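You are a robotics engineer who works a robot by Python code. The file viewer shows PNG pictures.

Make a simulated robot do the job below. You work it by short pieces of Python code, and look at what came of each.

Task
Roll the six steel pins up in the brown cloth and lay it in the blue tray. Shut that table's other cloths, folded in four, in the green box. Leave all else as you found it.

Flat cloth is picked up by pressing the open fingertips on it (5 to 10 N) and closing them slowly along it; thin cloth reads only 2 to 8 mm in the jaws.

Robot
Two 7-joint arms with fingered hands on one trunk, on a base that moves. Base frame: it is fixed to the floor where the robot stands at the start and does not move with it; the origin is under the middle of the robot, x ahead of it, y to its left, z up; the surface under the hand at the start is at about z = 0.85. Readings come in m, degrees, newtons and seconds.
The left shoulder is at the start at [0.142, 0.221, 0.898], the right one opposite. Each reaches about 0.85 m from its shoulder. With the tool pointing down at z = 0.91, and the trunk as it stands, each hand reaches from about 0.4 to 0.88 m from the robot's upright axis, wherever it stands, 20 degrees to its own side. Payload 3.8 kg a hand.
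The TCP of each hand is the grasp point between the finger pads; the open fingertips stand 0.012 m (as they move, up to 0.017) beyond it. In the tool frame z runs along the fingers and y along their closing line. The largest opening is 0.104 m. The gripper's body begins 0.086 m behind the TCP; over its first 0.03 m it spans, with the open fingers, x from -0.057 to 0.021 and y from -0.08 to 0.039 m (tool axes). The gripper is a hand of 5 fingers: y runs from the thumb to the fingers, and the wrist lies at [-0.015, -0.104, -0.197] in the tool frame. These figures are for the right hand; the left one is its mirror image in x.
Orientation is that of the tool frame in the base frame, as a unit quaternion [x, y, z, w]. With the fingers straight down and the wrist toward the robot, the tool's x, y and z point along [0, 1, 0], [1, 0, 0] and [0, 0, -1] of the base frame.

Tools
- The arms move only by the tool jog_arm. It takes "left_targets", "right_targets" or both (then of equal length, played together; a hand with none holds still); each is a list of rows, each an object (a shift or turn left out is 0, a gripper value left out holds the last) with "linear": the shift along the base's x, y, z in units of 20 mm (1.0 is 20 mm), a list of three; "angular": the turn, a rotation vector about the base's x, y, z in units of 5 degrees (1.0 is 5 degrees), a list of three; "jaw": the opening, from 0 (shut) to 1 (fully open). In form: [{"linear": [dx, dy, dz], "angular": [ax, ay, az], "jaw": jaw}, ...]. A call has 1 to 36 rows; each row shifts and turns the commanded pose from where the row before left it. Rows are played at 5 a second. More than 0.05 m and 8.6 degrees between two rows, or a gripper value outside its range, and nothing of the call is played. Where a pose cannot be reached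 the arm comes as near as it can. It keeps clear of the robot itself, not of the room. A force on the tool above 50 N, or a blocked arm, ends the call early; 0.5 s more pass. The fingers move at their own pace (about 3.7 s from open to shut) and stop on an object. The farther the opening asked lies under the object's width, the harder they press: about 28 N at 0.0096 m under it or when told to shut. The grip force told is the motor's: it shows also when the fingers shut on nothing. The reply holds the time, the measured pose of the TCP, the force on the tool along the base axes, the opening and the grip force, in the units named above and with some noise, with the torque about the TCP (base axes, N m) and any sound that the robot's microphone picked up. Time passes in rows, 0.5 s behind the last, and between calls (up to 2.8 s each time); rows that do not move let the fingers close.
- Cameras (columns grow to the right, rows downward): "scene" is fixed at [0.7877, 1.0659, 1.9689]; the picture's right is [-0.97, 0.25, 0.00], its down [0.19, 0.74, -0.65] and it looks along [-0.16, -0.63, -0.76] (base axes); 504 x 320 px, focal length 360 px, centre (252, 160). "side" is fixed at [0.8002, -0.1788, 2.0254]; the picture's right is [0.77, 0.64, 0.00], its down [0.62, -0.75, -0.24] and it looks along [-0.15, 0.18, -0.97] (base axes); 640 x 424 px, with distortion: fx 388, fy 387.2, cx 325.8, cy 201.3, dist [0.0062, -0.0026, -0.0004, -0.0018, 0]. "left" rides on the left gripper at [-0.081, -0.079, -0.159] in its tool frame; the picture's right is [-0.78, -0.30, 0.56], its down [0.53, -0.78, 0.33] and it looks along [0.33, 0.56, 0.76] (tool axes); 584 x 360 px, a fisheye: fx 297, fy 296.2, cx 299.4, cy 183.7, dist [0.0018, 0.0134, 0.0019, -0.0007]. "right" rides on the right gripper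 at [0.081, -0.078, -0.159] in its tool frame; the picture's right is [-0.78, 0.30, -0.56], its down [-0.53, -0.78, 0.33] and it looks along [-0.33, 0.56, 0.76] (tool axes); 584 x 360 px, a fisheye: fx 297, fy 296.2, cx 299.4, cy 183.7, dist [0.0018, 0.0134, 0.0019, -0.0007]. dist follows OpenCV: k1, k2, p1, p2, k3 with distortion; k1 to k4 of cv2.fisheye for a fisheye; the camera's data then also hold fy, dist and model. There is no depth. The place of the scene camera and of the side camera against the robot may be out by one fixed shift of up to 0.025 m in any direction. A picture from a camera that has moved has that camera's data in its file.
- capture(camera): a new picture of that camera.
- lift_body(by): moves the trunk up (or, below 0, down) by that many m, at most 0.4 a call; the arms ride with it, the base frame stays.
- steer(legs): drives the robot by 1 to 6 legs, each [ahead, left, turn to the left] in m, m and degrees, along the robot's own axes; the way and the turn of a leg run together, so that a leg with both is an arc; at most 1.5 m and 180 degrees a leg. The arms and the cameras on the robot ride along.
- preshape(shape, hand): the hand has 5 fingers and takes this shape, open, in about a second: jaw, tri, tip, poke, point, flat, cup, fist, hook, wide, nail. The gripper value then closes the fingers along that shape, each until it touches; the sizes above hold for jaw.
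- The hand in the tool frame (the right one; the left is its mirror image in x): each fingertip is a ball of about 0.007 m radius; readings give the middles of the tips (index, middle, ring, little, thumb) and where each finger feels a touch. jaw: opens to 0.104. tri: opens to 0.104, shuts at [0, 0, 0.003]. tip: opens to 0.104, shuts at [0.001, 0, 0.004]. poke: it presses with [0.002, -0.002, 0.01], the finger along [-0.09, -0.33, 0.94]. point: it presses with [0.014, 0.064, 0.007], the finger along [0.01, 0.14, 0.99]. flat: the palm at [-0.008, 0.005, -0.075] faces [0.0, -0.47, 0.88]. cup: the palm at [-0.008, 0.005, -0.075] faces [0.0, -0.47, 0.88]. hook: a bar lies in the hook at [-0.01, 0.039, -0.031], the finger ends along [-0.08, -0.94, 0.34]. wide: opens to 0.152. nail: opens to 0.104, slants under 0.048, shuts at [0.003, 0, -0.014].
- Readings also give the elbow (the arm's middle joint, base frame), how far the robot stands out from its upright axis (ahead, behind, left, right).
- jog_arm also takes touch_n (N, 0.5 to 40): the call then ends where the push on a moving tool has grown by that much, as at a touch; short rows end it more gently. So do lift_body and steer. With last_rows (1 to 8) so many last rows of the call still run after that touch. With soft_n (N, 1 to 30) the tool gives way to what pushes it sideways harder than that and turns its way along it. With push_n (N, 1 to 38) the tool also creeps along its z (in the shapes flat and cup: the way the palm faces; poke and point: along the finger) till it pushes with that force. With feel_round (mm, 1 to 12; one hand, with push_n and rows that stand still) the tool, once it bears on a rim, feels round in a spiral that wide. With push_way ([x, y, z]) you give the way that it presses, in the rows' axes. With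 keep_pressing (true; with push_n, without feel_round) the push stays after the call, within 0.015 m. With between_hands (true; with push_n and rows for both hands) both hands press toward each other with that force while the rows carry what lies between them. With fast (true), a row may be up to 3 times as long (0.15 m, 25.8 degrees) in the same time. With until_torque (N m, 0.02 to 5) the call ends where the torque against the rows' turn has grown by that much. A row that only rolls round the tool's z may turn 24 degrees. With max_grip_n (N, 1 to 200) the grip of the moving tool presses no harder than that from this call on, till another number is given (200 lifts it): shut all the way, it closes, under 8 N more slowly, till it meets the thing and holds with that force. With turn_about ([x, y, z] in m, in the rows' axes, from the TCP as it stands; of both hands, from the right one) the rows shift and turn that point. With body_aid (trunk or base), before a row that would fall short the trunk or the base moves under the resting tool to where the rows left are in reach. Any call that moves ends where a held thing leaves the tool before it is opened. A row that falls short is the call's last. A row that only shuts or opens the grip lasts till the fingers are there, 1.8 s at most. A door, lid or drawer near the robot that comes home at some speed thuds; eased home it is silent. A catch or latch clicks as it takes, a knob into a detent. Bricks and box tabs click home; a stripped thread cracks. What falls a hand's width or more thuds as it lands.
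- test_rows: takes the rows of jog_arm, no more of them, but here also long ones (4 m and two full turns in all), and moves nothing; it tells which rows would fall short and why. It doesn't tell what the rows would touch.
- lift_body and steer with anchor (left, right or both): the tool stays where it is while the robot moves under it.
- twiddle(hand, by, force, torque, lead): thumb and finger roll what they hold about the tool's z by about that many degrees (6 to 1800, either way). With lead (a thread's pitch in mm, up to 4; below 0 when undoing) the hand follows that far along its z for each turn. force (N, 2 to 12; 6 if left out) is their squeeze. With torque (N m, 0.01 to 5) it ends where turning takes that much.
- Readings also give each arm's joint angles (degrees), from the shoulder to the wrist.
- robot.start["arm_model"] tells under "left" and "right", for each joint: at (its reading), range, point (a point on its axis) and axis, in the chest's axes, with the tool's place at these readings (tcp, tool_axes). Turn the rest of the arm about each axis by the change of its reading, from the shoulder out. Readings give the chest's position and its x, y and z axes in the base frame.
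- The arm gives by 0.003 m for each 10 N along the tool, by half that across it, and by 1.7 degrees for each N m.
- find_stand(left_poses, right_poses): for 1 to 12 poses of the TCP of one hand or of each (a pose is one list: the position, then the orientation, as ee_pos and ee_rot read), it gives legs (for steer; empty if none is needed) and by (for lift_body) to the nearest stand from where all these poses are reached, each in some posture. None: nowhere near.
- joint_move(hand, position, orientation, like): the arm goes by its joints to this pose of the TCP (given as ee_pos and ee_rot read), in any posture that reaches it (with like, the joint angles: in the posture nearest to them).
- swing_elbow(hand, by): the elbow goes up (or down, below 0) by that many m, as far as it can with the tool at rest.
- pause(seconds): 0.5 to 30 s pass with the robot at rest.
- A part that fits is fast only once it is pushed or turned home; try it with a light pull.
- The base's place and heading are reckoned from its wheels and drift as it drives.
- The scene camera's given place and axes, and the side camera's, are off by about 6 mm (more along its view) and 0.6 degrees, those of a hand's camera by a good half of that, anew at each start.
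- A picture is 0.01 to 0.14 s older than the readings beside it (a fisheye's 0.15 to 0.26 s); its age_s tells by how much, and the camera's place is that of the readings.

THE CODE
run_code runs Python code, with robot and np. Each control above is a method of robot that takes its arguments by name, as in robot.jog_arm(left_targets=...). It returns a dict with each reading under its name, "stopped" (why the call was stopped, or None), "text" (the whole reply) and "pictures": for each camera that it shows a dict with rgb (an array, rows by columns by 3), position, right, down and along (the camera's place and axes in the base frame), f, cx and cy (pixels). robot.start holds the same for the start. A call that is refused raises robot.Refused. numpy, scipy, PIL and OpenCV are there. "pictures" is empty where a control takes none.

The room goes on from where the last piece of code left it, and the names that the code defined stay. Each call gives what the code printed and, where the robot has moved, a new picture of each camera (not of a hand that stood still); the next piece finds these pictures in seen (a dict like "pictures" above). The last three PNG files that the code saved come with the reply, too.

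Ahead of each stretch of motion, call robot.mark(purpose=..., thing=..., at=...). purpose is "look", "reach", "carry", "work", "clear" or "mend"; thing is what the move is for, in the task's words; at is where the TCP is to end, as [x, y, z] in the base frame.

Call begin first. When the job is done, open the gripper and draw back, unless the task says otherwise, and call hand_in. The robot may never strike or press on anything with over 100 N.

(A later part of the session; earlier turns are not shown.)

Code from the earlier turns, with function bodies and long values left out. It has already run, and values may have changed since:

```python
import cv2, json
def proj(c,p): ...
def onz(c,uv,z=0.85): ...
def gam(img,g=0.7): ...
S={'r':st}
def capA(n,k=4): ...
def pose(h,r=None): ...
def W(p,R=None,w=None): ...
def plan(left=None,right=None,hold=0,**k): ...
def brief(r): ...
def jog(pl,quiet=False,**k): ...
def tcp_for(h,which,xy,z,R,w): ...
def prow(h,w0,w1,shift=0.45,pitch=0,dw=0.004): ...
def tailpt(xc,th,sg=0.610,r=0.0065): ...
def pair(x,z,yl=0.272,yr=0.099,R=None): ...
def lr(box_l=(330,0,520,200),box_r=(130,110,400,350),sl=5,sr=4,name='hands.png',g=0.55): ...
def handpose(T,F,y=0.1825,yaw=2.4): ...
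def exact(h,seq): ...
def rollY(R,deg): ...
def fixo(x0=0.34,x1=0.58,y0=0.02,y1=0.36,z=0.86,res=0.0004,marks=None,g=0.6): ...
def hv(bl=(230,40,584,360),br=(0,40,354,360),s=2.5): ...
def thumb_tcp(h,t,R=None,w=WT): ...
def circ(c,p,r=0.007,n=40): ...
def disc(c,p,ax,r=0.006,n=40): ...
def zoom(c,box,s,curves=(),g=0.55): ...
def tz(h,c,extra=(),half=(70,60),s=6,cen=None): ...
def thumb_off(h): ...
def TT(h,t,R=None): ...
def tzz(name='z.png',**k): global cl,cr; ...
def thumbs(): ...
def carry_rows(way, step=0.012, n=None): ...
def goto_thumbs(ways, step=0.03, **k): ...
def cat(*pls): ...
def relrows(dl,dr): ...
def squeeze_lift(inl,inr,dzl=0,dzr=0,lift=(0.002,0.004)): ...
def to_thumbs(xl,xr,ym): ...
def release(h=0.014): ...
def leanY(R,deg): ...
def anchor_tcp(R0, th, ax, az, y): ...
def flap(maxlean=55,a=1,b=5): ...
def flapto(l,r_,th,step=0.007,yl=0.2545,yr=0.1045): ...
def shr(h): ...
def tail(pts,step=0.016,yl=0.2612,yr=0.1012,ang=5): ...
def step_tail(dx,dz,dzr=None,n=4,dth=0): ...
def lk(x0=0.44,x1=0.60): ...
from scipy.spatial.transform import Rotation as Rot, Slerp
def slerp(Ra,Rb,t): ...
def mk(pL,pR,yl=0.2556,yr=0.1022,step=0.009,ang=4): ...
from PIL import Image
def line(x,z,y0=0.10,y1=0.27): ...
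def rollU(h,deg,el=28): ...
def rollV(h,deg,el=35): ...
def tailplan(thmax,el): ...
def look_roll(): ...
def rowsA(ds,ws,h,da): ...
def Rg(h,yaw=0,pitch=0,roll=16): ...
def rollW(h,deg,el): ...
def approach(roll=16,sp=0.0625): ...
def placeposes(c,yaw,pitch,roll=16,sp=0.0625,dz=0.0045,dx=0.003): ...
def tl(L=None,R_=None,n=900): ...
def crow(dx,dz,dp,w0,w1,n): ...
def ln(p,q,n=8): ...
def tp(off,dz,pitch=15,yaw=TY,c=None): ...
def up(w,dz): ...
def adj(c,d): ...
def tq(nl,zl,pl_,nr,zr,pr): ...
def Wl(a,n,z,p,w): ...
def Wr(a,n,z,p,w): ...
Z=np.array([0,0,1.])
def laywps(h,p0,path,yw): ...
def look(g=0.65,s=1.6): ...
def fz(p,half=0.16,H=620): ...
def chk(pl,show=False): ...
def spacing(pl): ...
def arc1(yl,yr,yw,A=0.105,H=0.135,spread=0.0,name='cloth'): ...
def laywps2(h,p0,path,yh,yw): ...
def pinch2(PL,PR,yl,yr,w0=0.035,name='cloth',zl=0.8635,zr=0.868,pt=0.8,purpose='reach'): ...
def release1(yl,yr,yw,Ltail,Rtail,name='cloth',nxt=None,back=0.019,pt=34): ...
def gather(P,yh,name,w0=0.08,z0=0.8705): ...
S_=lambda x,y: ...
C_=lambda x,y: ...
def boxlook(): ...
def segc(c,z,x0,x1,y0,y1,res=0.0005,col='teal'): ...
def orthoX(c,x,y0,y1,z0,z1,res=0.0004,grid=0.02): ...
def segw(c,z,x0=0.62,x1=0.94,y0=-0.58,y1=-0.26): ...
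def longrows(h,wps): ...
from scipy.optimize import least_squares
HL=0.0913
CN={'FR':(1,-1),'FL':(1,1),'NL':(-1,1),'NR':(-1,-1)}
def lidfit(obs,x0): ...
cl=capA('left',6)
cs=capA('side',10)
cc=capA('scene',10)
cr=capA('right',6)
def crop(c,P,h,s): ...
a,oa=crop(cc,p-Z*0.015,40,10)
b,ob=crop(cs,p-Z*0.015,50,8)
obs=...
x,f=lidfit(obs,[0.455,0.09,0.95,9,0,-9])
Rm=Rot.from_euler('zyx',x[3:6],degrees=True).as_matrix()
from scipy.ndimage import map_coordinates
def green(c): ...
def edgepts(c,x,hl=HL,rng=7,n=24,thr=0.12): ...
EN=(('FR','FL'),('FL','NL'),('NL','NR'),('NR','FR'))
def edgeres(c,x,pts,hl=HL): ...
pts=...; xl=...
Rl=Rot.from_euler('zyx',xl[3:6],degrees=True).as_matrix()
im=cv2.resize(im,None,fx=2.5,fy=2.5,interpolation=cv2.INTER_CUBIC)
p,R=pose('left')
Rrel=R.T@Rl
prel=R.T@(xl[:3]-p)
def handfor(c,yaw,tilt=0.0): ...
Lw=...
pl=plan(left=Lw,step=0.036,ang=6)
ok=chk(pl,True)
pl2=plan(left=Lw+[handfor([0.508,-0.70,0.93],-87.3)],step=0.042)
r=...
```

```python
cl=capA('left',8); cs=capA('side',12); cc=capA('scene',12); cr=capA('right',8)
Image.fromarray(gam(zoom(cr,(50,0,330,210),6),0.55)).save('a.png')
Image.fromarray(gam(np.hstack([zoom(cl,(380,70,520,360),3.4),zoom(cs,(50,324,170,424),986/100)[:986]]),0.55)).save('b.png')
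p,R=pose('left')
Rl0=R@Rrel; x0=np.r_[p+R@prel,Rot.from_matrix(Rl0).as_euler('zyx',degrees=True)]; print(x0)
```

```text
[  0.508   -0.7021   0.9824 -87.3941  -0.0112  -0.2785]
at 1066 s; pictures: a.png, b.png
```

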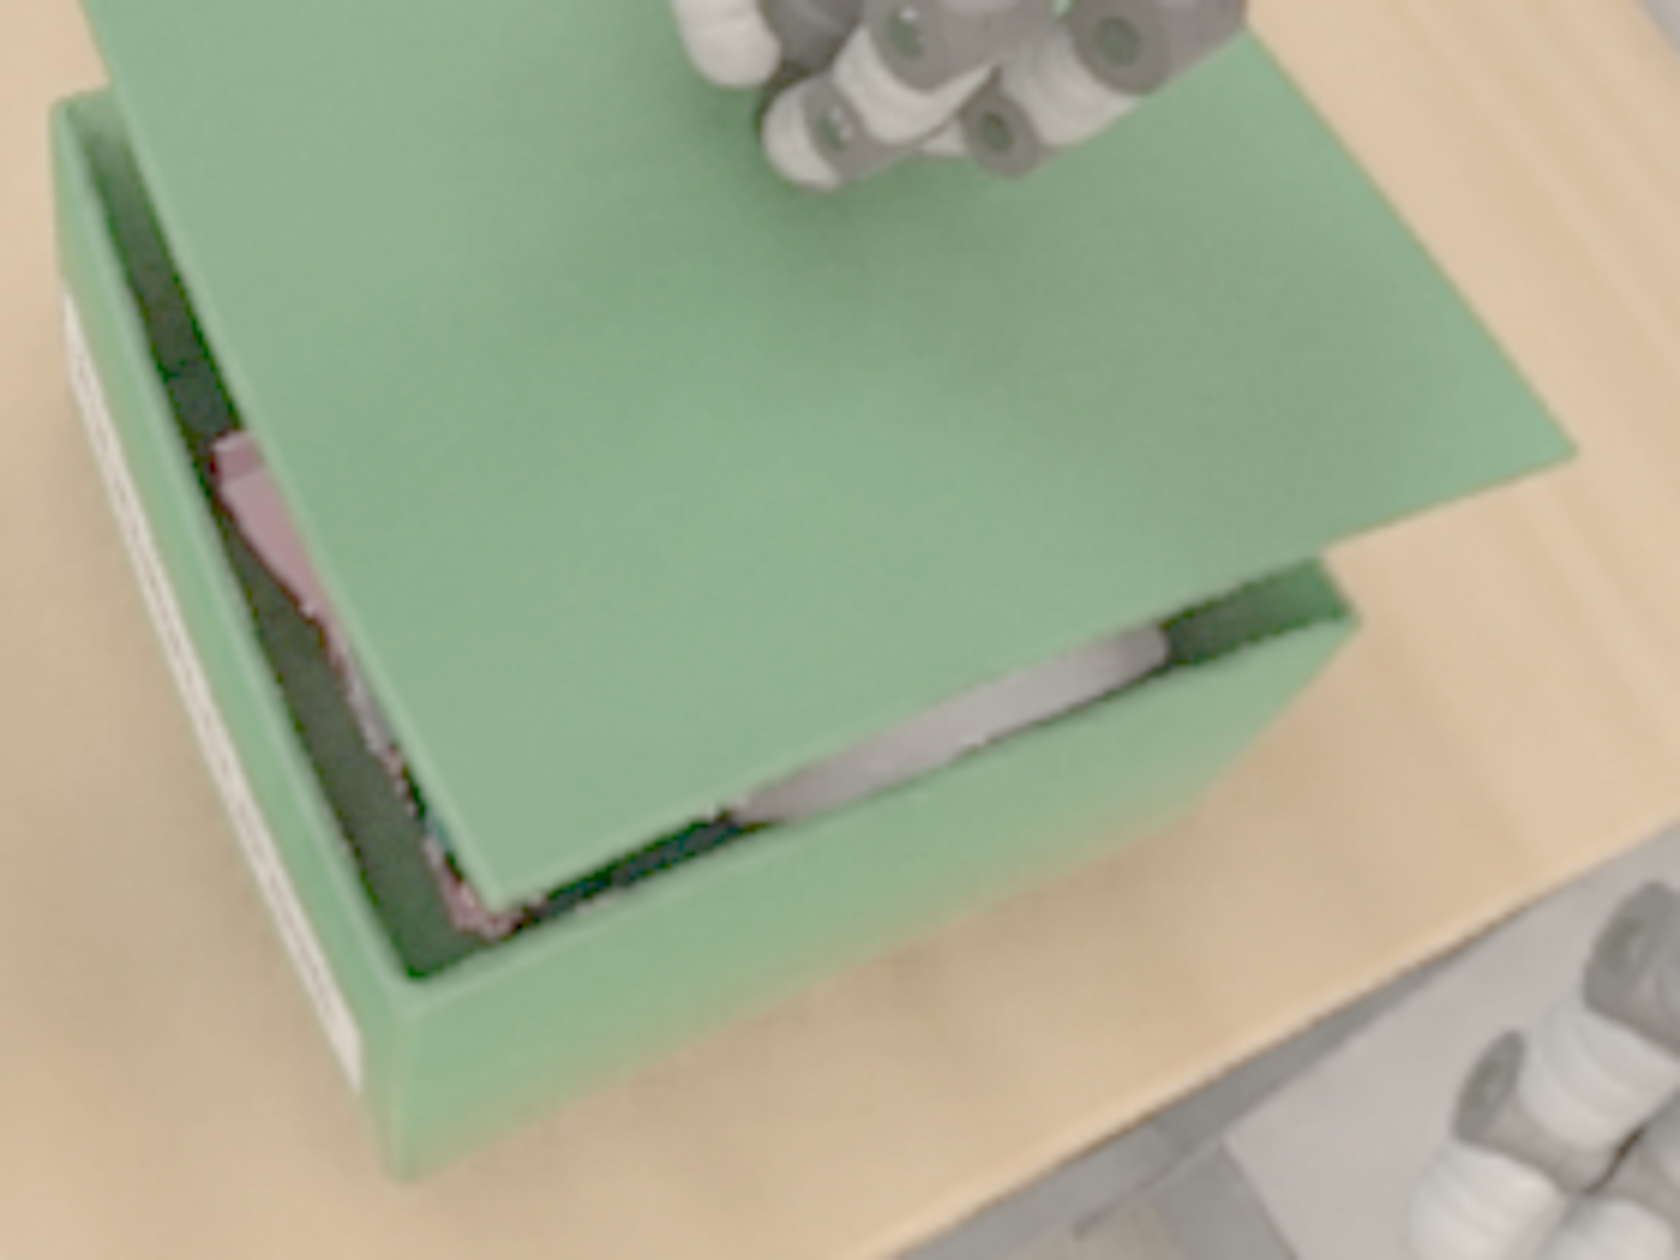

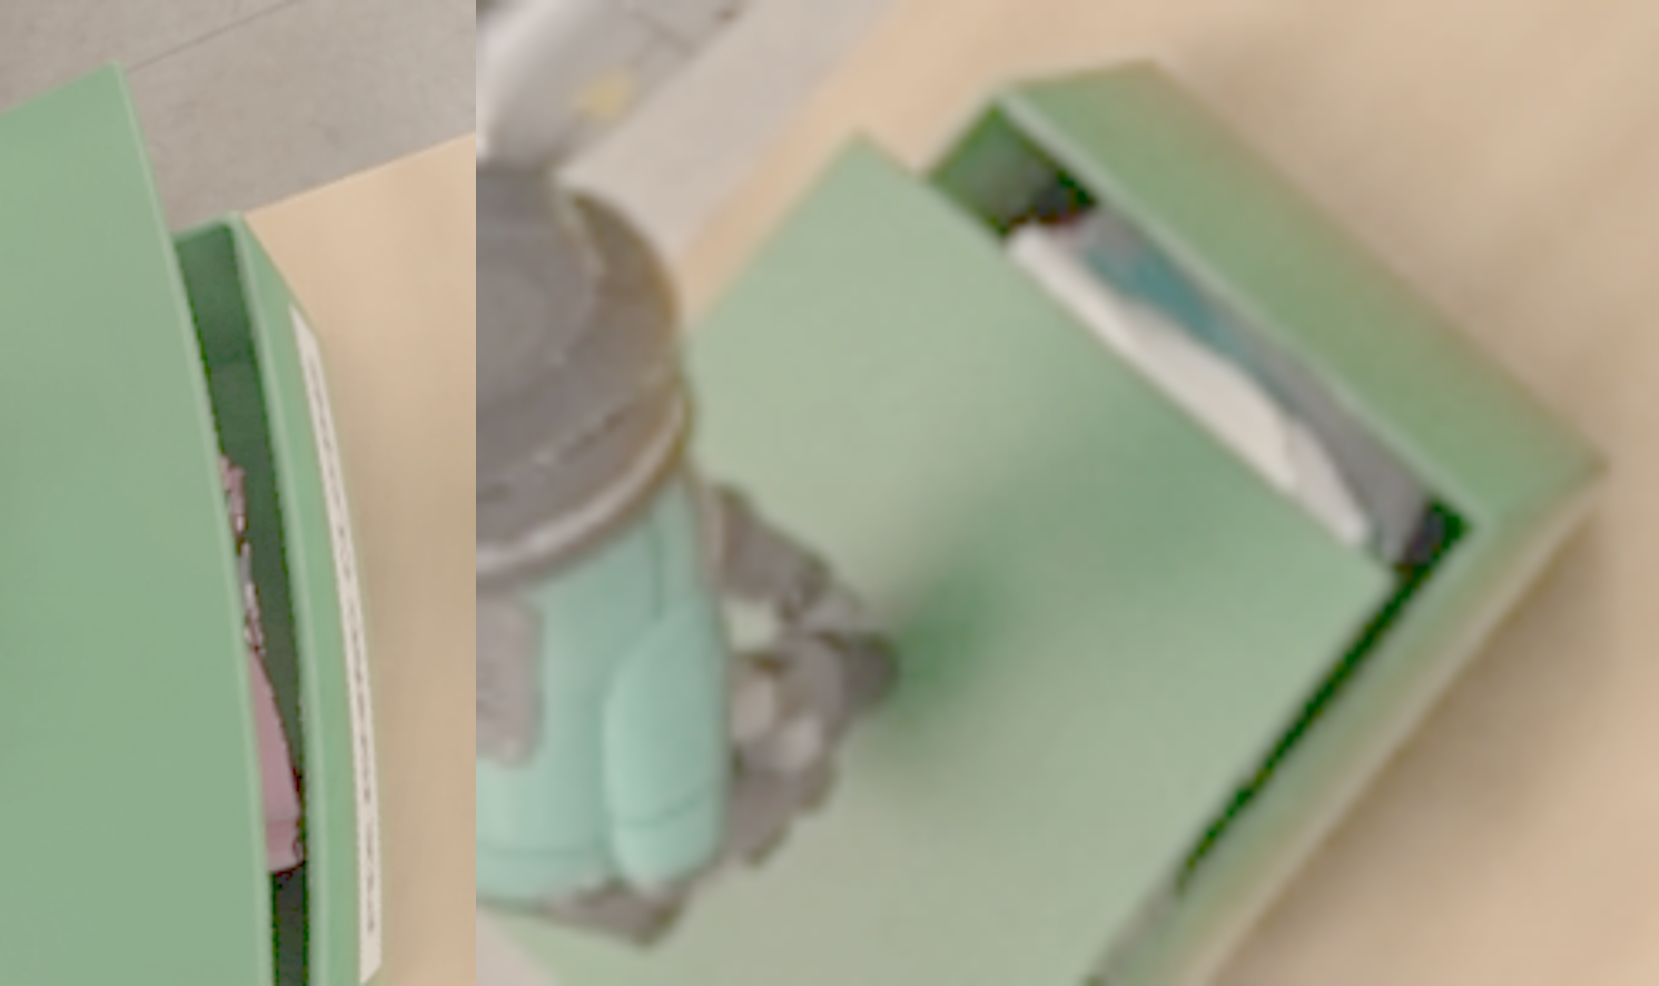

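```python
def zz(o,s,X,Y,dx=0): return (o[0]+(X-dx)/s-0.5,o[1]+Y/s-0.5)
R_=lambda X,Y: zz((50,0),6,X,Y); L_=lambda X,Y: zz((380,70),3.4,X,Y); S_=lambda X,Y: zz((50,324),9.86,X,Y,476)
lidobs=[('r','NR',R_(503,895)),('r','FR',R_(1578,450)),('l','NR',L_(118,63)),('s','NL',S_(858,128)),('s','FL',S_(1397,578))]
lidedge=[('r',('NL','NR'),R_(92,0)),('r',('FR','FL'),R_(1248,25)),('l',('NL','NR'),L_(266,986)),('l',('NR','FR'),(300,147.0))][:3]
boxobs=[('r','NL',1,R_(55,103)),('r','NR',1,R_(408,1003)),('r','FR',1,R_(1362,620)),('r','NR',0,R_(405,1183)),('r','FR',0,R_(1190,812)),('l','NR',1,L_(236,214)),('s','NL',1,S_(1000,88)),('s','FL',1,S_(1488,522)),('s','NL',0,S_(1150,58)),('s','FL',0,S_(1608,462))]
boxedge=[('l',('NL','NR'),L_(322,986))]
# automatic far/right edge points in the left camera (against the wall and table)
pts=[(k,uv) for k,uv in edgepts(cl,x0,rng=10) if k==1]
def joint(cams,lidobs,lidedge,boxobs,boxedge,l0):
    def unpack(v):
        return v[:6],v[6:10],{'r':np.zeros(3),'l':v[10:13],'s':v[13:16]},v[16],v[17]
    def ray(c,uv):
        d=onz(c,uv,0.5)-np.array(c['position']); return d/np.linalg.norm(d)
    def res(v):
        l,b,off,hl,hb=unpack(v); o=[]
        Rl=Rot.from_euler('zyx',l[3:6],degrees=True).as_matrix(); Rb=Rot.from_euler('z',b[3],degrees=True).as_matrix()
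        PL=lambda n: l[:3]+Rl@(np.array(CN[n]+(0,))*hl)
        PB=lambda n,t: np.array([b[0],b[1],b[2] if t else 0.8545])+Rb@(np.array(CN[n]+(0,))*hb)
        for k,n,uv in lidobs: o+=list((proj(cams[k],PL(n)+off[k])-uv)*(2 if k=='s' else 1))
        for k,n,t,uv in boxobs: o+=list((proj(cams[k],PB(n,t)+off[k])-uv)*(2 if k=='s' else 1)*(1 if t else 0.6))
        for lst,PP in ((lidedge,PL),(boxedge,lambda n:PB(n,1))):
            for k,(a,bb),uv in lst:
                cp=np.array(cams[k]['position']); nrm=np.cross(PP(a)+off[k]-cp,PP(bb)+off[k]-cp); nrm/=np.linalg.norm(nrm); o.append(nrm@ray(cams[k],uv)*297)
        o+=list((off['l']-[-0.003,0.003,-0.004])/0.005)+list((off['s']-[0.003,-0.003,-0.002])/0.01)+[(hl-HL)/0.0007,(hb-0.09)/0.002]
        return o
    v0=np.r_[l0,0.512,-0.703,0.933,2.7,np.zeros(6),HL,0.09]
    s=least_squares(res,v0); l,b,off,hl,hb=unpack(s.x)
    cov=np.linalg.inv(s.jac.T@s.jac); 
    print('lid',np.round(l,4),'\nbox',np.round(b,4),'\noff',off,'hl,hb',hl,hb,'\nres',np.round(s.fun,1),'\nsd',np.round(np.sqrt(np.diag(cov))[:10],4))
    return l,b,off
lidedge2=lidedge+[('l',('FR','FL'),uv) for k,uv in pts[::3]]; print(len(pts))
l,b,off=joint({'r':cr,'l':cl,'s':cs},lidobs,lidedge2,boxobs,boxedge,np.array([0.511,-0.705,0.986,2.6,0,0]))
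```

```text
7
lid [ 0.516  -0.7085  0.9841  5.1781 -2.279  -0.3555] 
box [ 0.5131 -0.7023  0.9315  2.9017] 
off {'r': array([0., 0., 0.]), 'l': array([-0.0061,  0.0065, -0.0024]), 's': array([ 0.0018, -0.0025, -0.0041])} hl,hb 0.09131676345487964 0.08974991024177915 
res [ 0.3 -0.   0.4 -0.1  0.8 -0.3  0.1  0.6 -0.1 -1.1  0.3 -0.2  0.   0.1 -0.3 -0.  -0.3 -0.3 -0.8  0.   0.6 -0.2 -1.2  0.4  1.3 -0.2 -0.8  0.6  0.5  0.2 -0.7
 -0.1  0.9  0.2  0.1  0.   0.5 -0.6  0.7  0.3 -0.1  0.1 -0.2  0.  -0.1] 
sd [0.0008 0.001  0.0013 0.2137 0.4454 0.4866 0.0008 0.001  0.0014 0.1971]
at 1066 s; pictures: none, as the robot has not moved
```

```python
def lidmove(l,b,off,dz):
    p,R=pose('left')
    Rl=Rot.from_euler('zyx',l[3:6],degrees=True).as_matrix(); Rt=Rot.from_euler('z',b[3],degrees=True).as_matrix()
    dR=Rt@Rl.T; cL=l[:3]+off['l']; tL=b[:3]+off['l']+Z*dz
    return W(tL+dR@(p-cL),dR@R)
w=lidmove(l,b,off,0.021); print(w['p'])
pl=plan(left=[w],step=0.012)
if chk(pl):
    r=jog(pl); print(r['left_fingertips'])
    cl=capA('left',8); cs=capA('side',12); cc=capA('scene',12); cr=capA('right',8)
    Image.fromarray(gam(zoom(cr,(50,0,330,210),6),0.55)).save('a.png')
    Image.fromarray(gam(np.hstack([zoom(cl,(380,70,520,360),3.4),zoom(cs,(50,324,170,424),986/100)[:986]]),0.55)).save('b.png')
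```

```text
[ 0.5043 -0.6983  0.9632]
t=1067.1 stopped=None
 left pos [ 0.5046 -0.698   0.9632] F [0.1, -0.6, -1.2] w 0.0175 g 19.7 q [ 74  -4 -88  84  46 -56  25] el [ 0.4  -0.27  1.15]
 right pos [ 0.4959 -0.9059  0.9997] F [0.7, 0.1, 0.1] w 0.0291 g 0.1 q [ 115  106 -116  105  105  -57  -38] el [ 0.09 -0.95  1.22]
  | left_touch: [[-0.0045, 0.0122, -0.0024], [0.0079, 0.0145, 0.0023], -, -, [0.0009, -0.0077, -0.0021]]
  | left joints allow a turn about the tool's z of: [70.0, -60.0]
[[-0.0083, 0.0113, 0.0031], [0.0083, 0.0183, 0.0029], [0.025, -0.0045, -0.0662], [0.0364, -0.0061, -0.0711], [-0.0005, -0.0107, 0.0022]]
at 1067 s; pictures: scene, left, side, a.png, b.png
```

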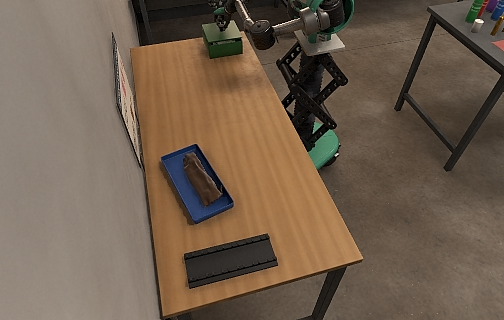

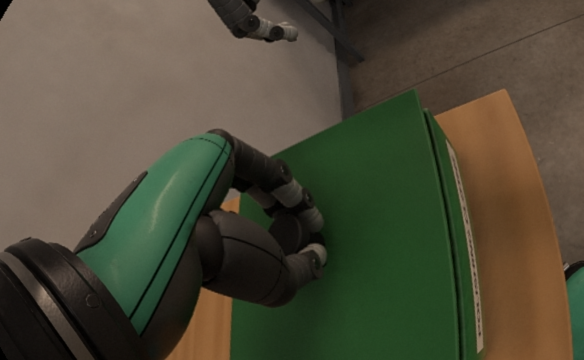

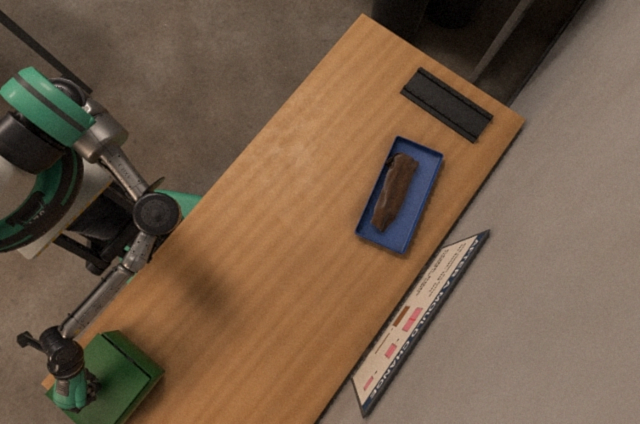

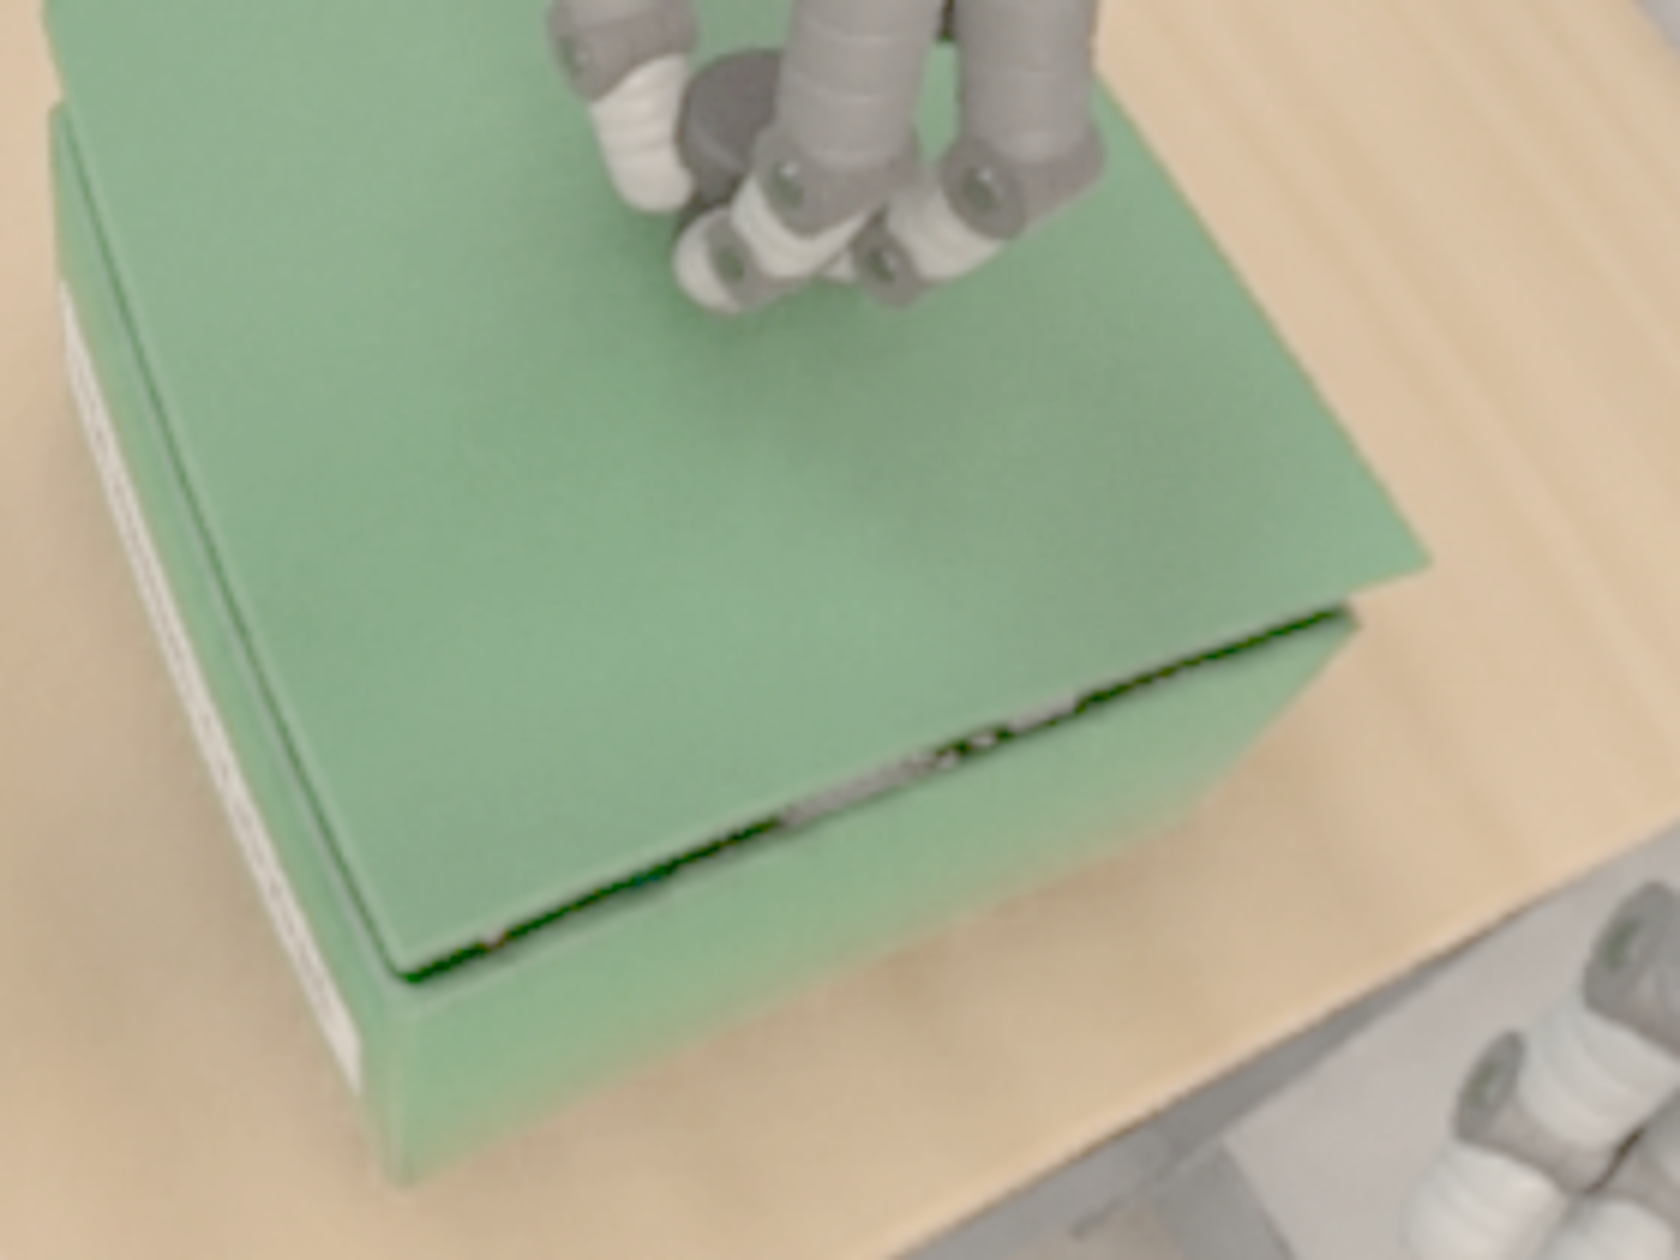

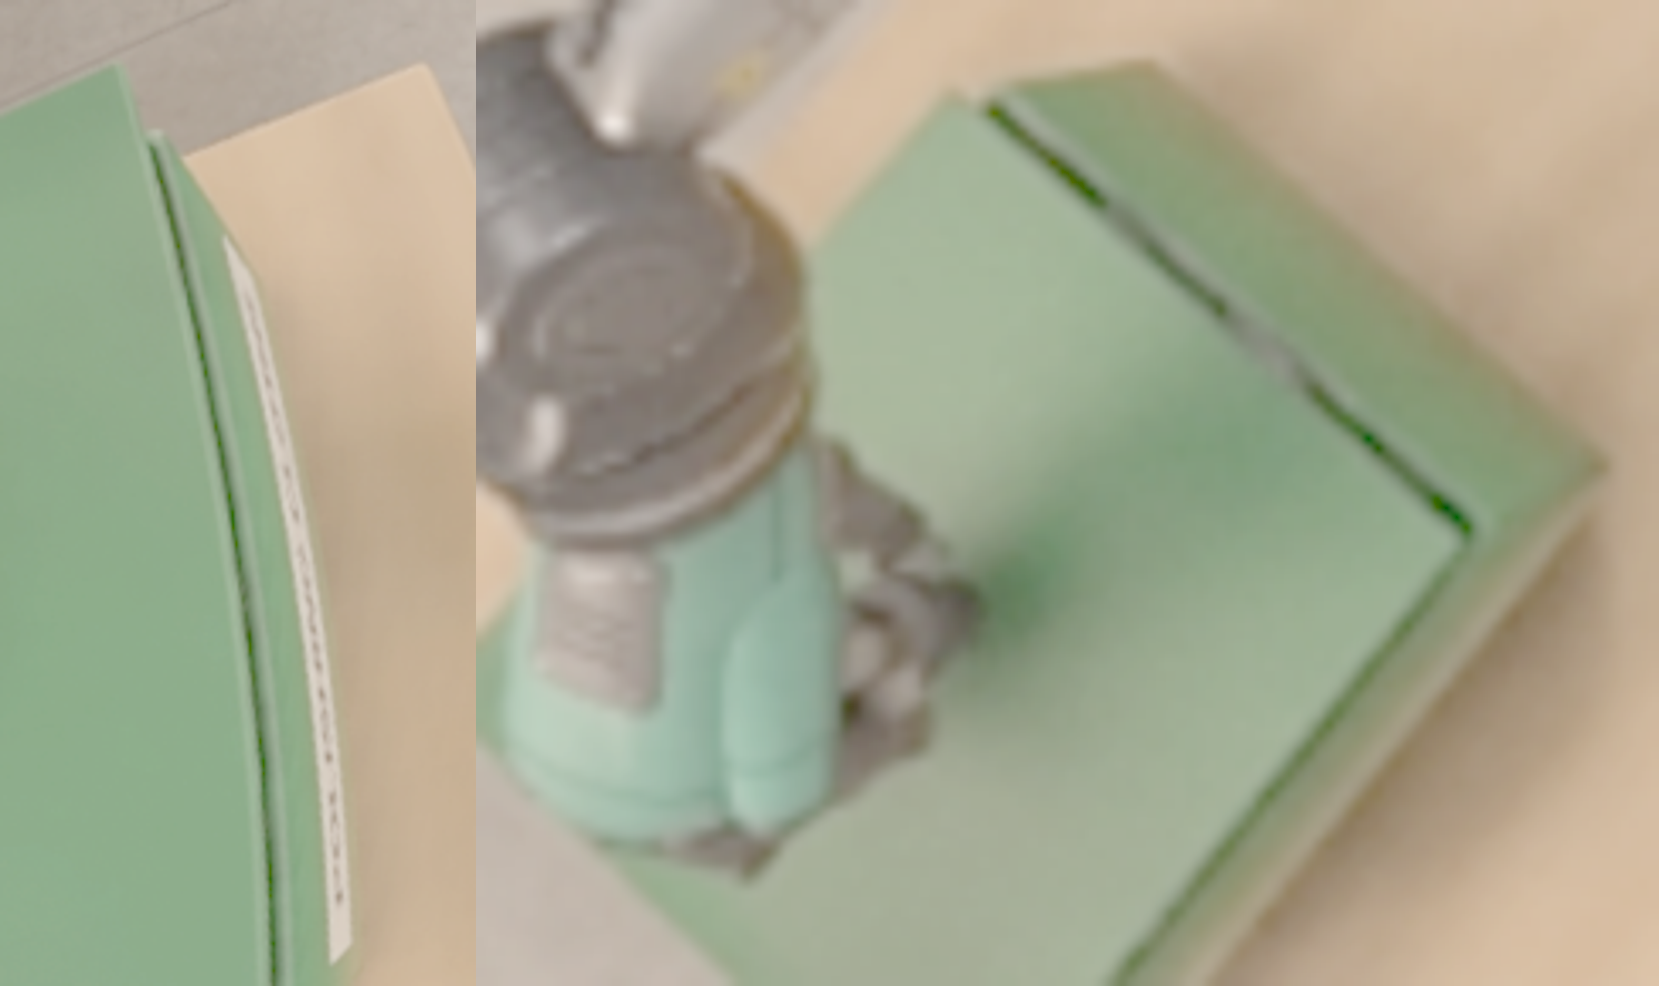

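```python
lidobs=[('r','NR',R_(406,955)),('r','FR',R_(1433,560)),('r','NL',R_(45,5)),('l','NR',L_(118,64)),('s','NL',S_(950,88)),('s','FL',S_(1468,540))]
lidedge=[('r',('FR','FL'),R_(1100,72)),('l',('NL','NR'),L_(262,986))]
boxobs=[('r','NL',1,R_(53,103)),('r','NR',1,R_(406,1005)),('r','FR',1,R_(1362,623)),('r','NR',0,R_(403,1186)),('r','FR',0,R_(1188,815)),('l','NR',1,L_(160,130)),('s','NL',1,S_(1000,88)),('s','FL',1,S_(1488,522)),('s','NL',0,S_(1150,58)),('s','FL',0,S_(1608,462))]
boxedge=[('l',('NL','NR'),L_(293,986))]
p,R=pose('left'); Rl0=R@Rrel; x0=np.r_[p+R@prel,Rot.from_matrix(Rl0).as_euler('zyx',degrees=True)]
pts=[(k,uv) for k,uv in edgepts(cl,x0,rng=10) if k==1]
l,b,off=joint({'r':cr,'l':cl,'s':cs},lidobs,lidedge+[('l',('FR','FL'),uv) for k,uv in pts[::3]],boxobs,boxedge,np.array([0.513,-0.702,0.953,2.9,0,0]))
print(l[:3]-b[:3])
```

```text
lid [ 0.5131 -0.7028  0.9535  2.9937 -0.2158 -0.2228] 
box [ 0.5124 -0.7025  0.9317  2.9504] 
off {'r': array([0., 0., 0.]), 'l': array([-0.0059,  0.0083, -0.0026]), 's': array([ 0.0019, -0.0029, -0.0061])} hl,hb 0.09132084647348993 0.08983917250189737 
res [ 0.7 -0.3  0.7 -0.2 -0.1 -0.4  1.1 -0.1  0.   0.7 -0.1 -0.5 -0.1  0.2 -0.2  0.6 -0.7 -0.2 -0.4 -0.2 -0.8 -0.1  0.5 -0.5 -1.2  0.2  1.3 -0.6 -0.8  0.5  0.5
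 -0.   0.3  0.1 -0.1  0.1  0.2  1.5 -0.6  1.1  0.3 -0.1  0.  -0.4  0.  -0.1] 
sd [0.0007 0.001  0.0012 0.2057 0.3878 0.4053 0.0008 0.001  0.0014 0.1885]
[ 0.0008 -0.0003  0.0219]
at 1067 s; pictures: none, as the robot has not moved
```

```python
rows=[{'linear':[-0.03,0.01,-0.25]}]+[{'linear':[0,0,-0.2]} for _ in range(3)]+[{'linear':[0,0,-0.1]} for _ in range(4)]
r=jog(dict(left_targets=rows),touch_n=4); print(r['left_fingertips'])
cl=capA('left',8); cs=capA('side',12); cc=capA('scene',12); cr=capA('right',8)
Image.fromarray(gam(zoom(cr,(50,0,330,210),6),0.55)).save('a.png')
Image.fromarray(gam(np.hstack([zoom(cl,(380,70,520,360),3.4),zoom(cs,(50,324,170,424),986/100)[:986]]),0.55)).save('b.png')
```

```text
t=1069.0 stopped=stopped in row 7 (left hand): the force on the tool changed by as much as was asked; the commanded pose now lies on the row's line, as far along as the tool got
 left pos [ 0.5039 -0.6982  0.9452] F [0.0, -0.6, -1.1] w 0.0175 g 20.3 q [ 72  -4 -89  83  44 -54  26] el [ 0.4  -0.27  1.14]
 right pos [ 0.496  -0.9059  0.9996] F [0.2, 0.2, -0.1] w 0.0291 g 0.1 q [ 115  106 -116  105  105  -57  -38] el [ 0.09 -0.95  1.22]
  | left_touch: [[-0.004, 0.0113, -0.0032], [0.0089, 0.0155, 0.0025], -, -, [0.0012, -0.0084, -0.0022]]
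  | left joints allow a turn about the tool's z of: [70.0, -60.0]
  | stopped in row 7 (left hand): the force on the tool changed by as much as was asked; the commanded pose now lies on the row's line, as far along as the tool got
[[-0.0083, 0.0113, 0.0031], [0.0083, 0.0183, 0.0029], [0.025, -0.0045, -0.0662], [0.0364, -0.0061, -0.0711], [-0.0015, -0.0104, 0.0014]]
at 1069 s; pictures: scene, left, side, a.png, b.png
```

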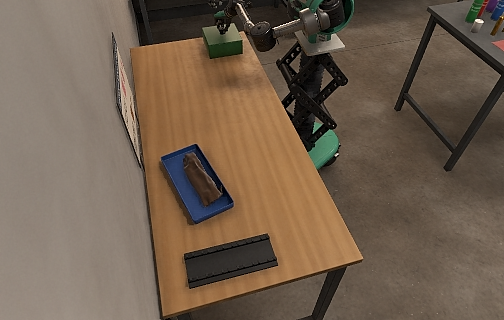

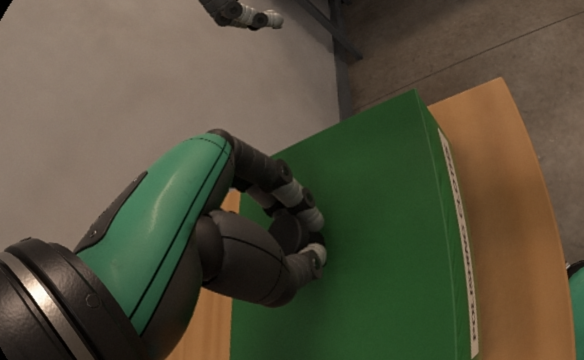

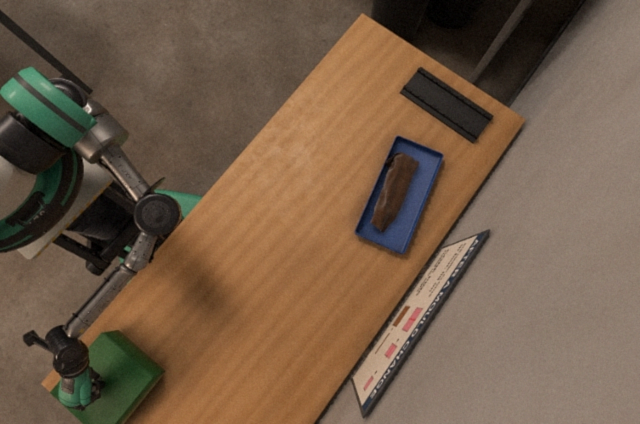

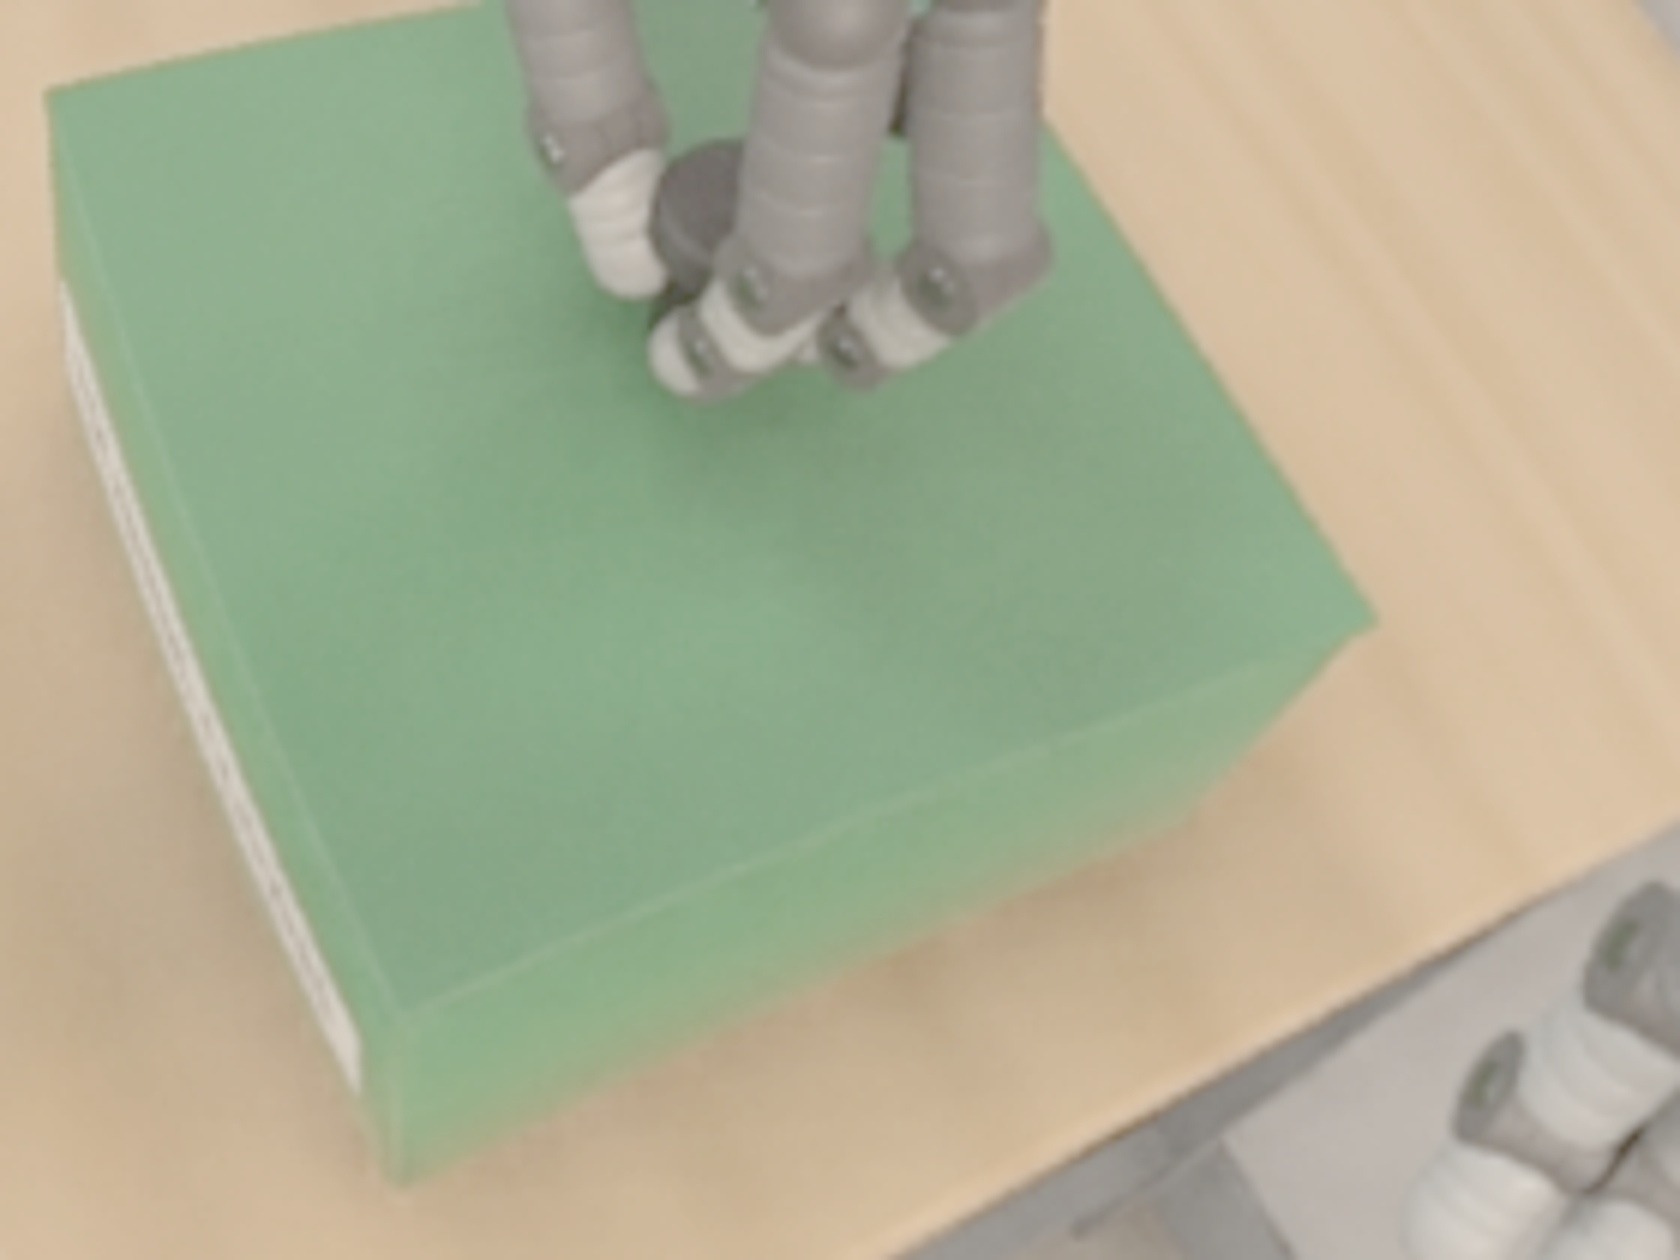

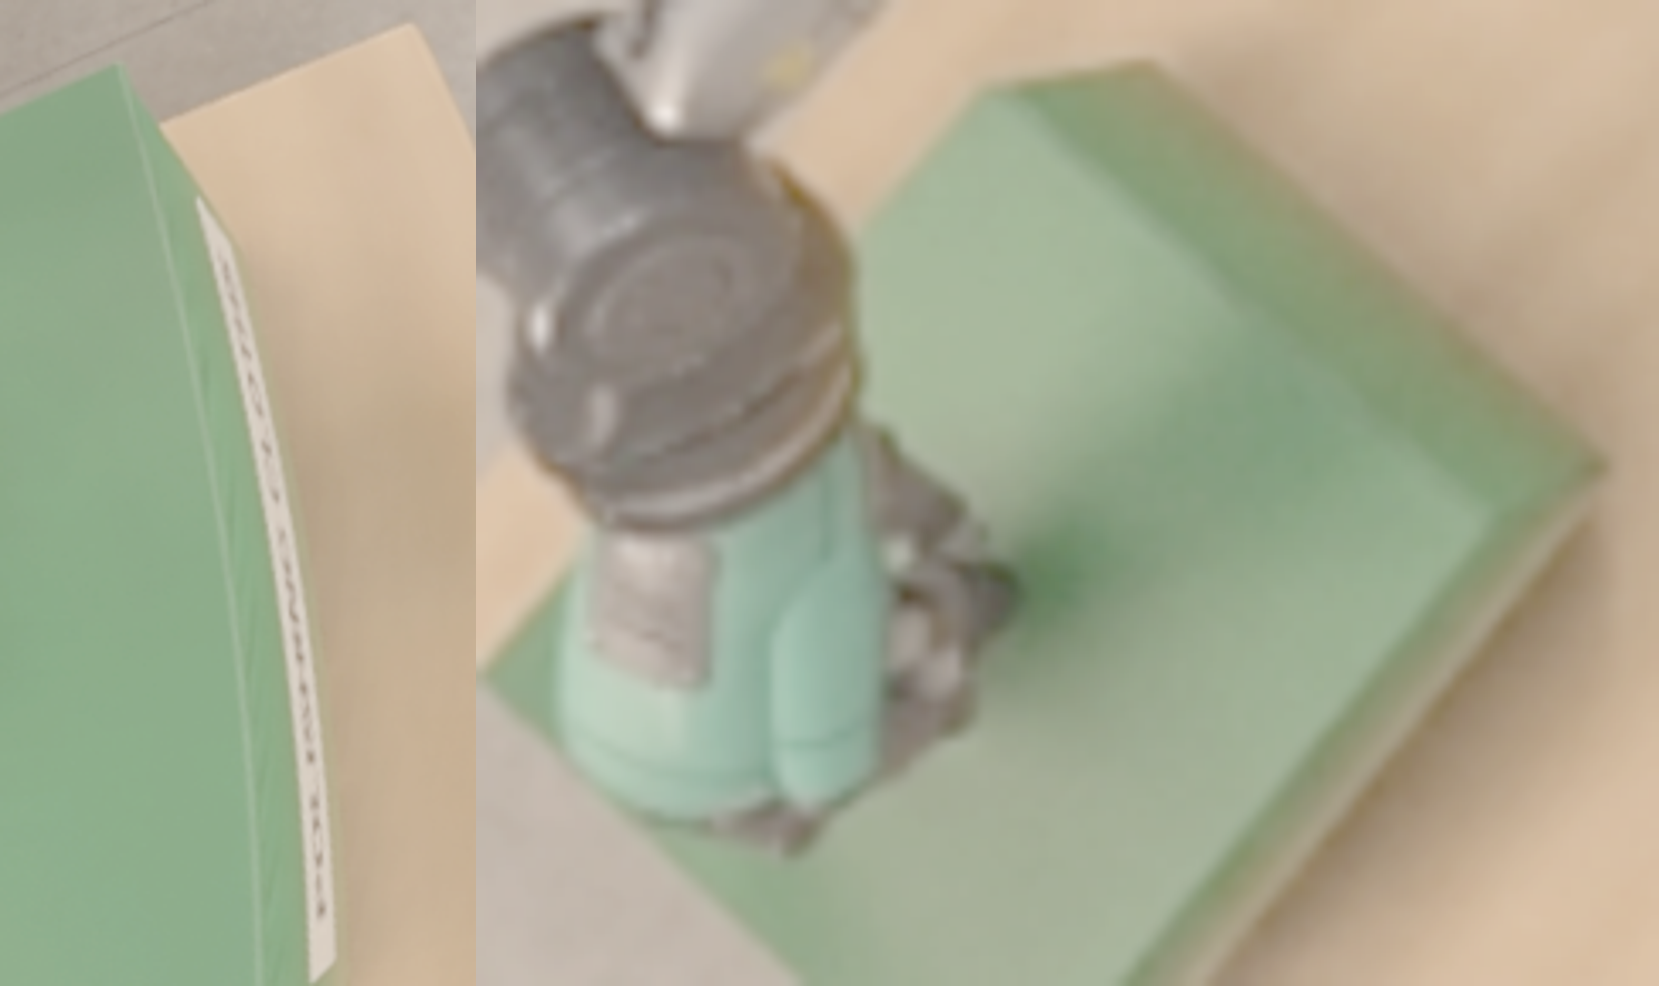

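```python
p,R=pose('left')
robot.mark(purpose='clear',thing='lid of the green box',at=[0.50,-0.42,1.05])
r=jog(dict(left_targets=[{'jaw':0.036/0.104},{'jaw':0.056/0.104}]))
print(r['left_fingertips'])
cr=capA('right',4); cl=capA('left',4)
Image.fromarray(gam(np.hstack([zoom(cr,(50,0,330,210),3.5),zoom(cl,(220,140,400,320),735/180)[:735]]),0.55)).save('a.png')
```

```text
t=1071.0 stopped=None
 left pos [ 0.504  -0.6983  0.9451] F [0.3, -0.8, 0.7] w 0.0541 g 0.1 q [ 72  -4 -89  83  44 -54  25] el [ 0.4  -0.27  1.14]
 right pos [ 0.4958 -0.9058  0.9997] F [0.6, 0.2, -0.2] w 0.0291 g 0.1 q [ 115  106 -116  105  105  -57  -38] el [ 0.09 -0.95  1.22]
  | left_mean force: [0.14, -0.57, 0.01]
  | left_touch: [-, -, -, -, [-0.0043, -0.0393, 0.0121]]
  | right_mean force: [0.38, 0.17, -0.14]
  | left joints allow a turn about the tool's z of: [70.0, -60.0]
[[-0.0083, 0.0343, 0.0027], [0.0088, 0.0347, 0.0037], [0.0251, -0.0069, -0.0559], [0.0355, -0.0083, -0.0617], [-0.0005, -0.0348, 0.0033]]
at 1071 s; pictures: scene, left, side, a.png
```

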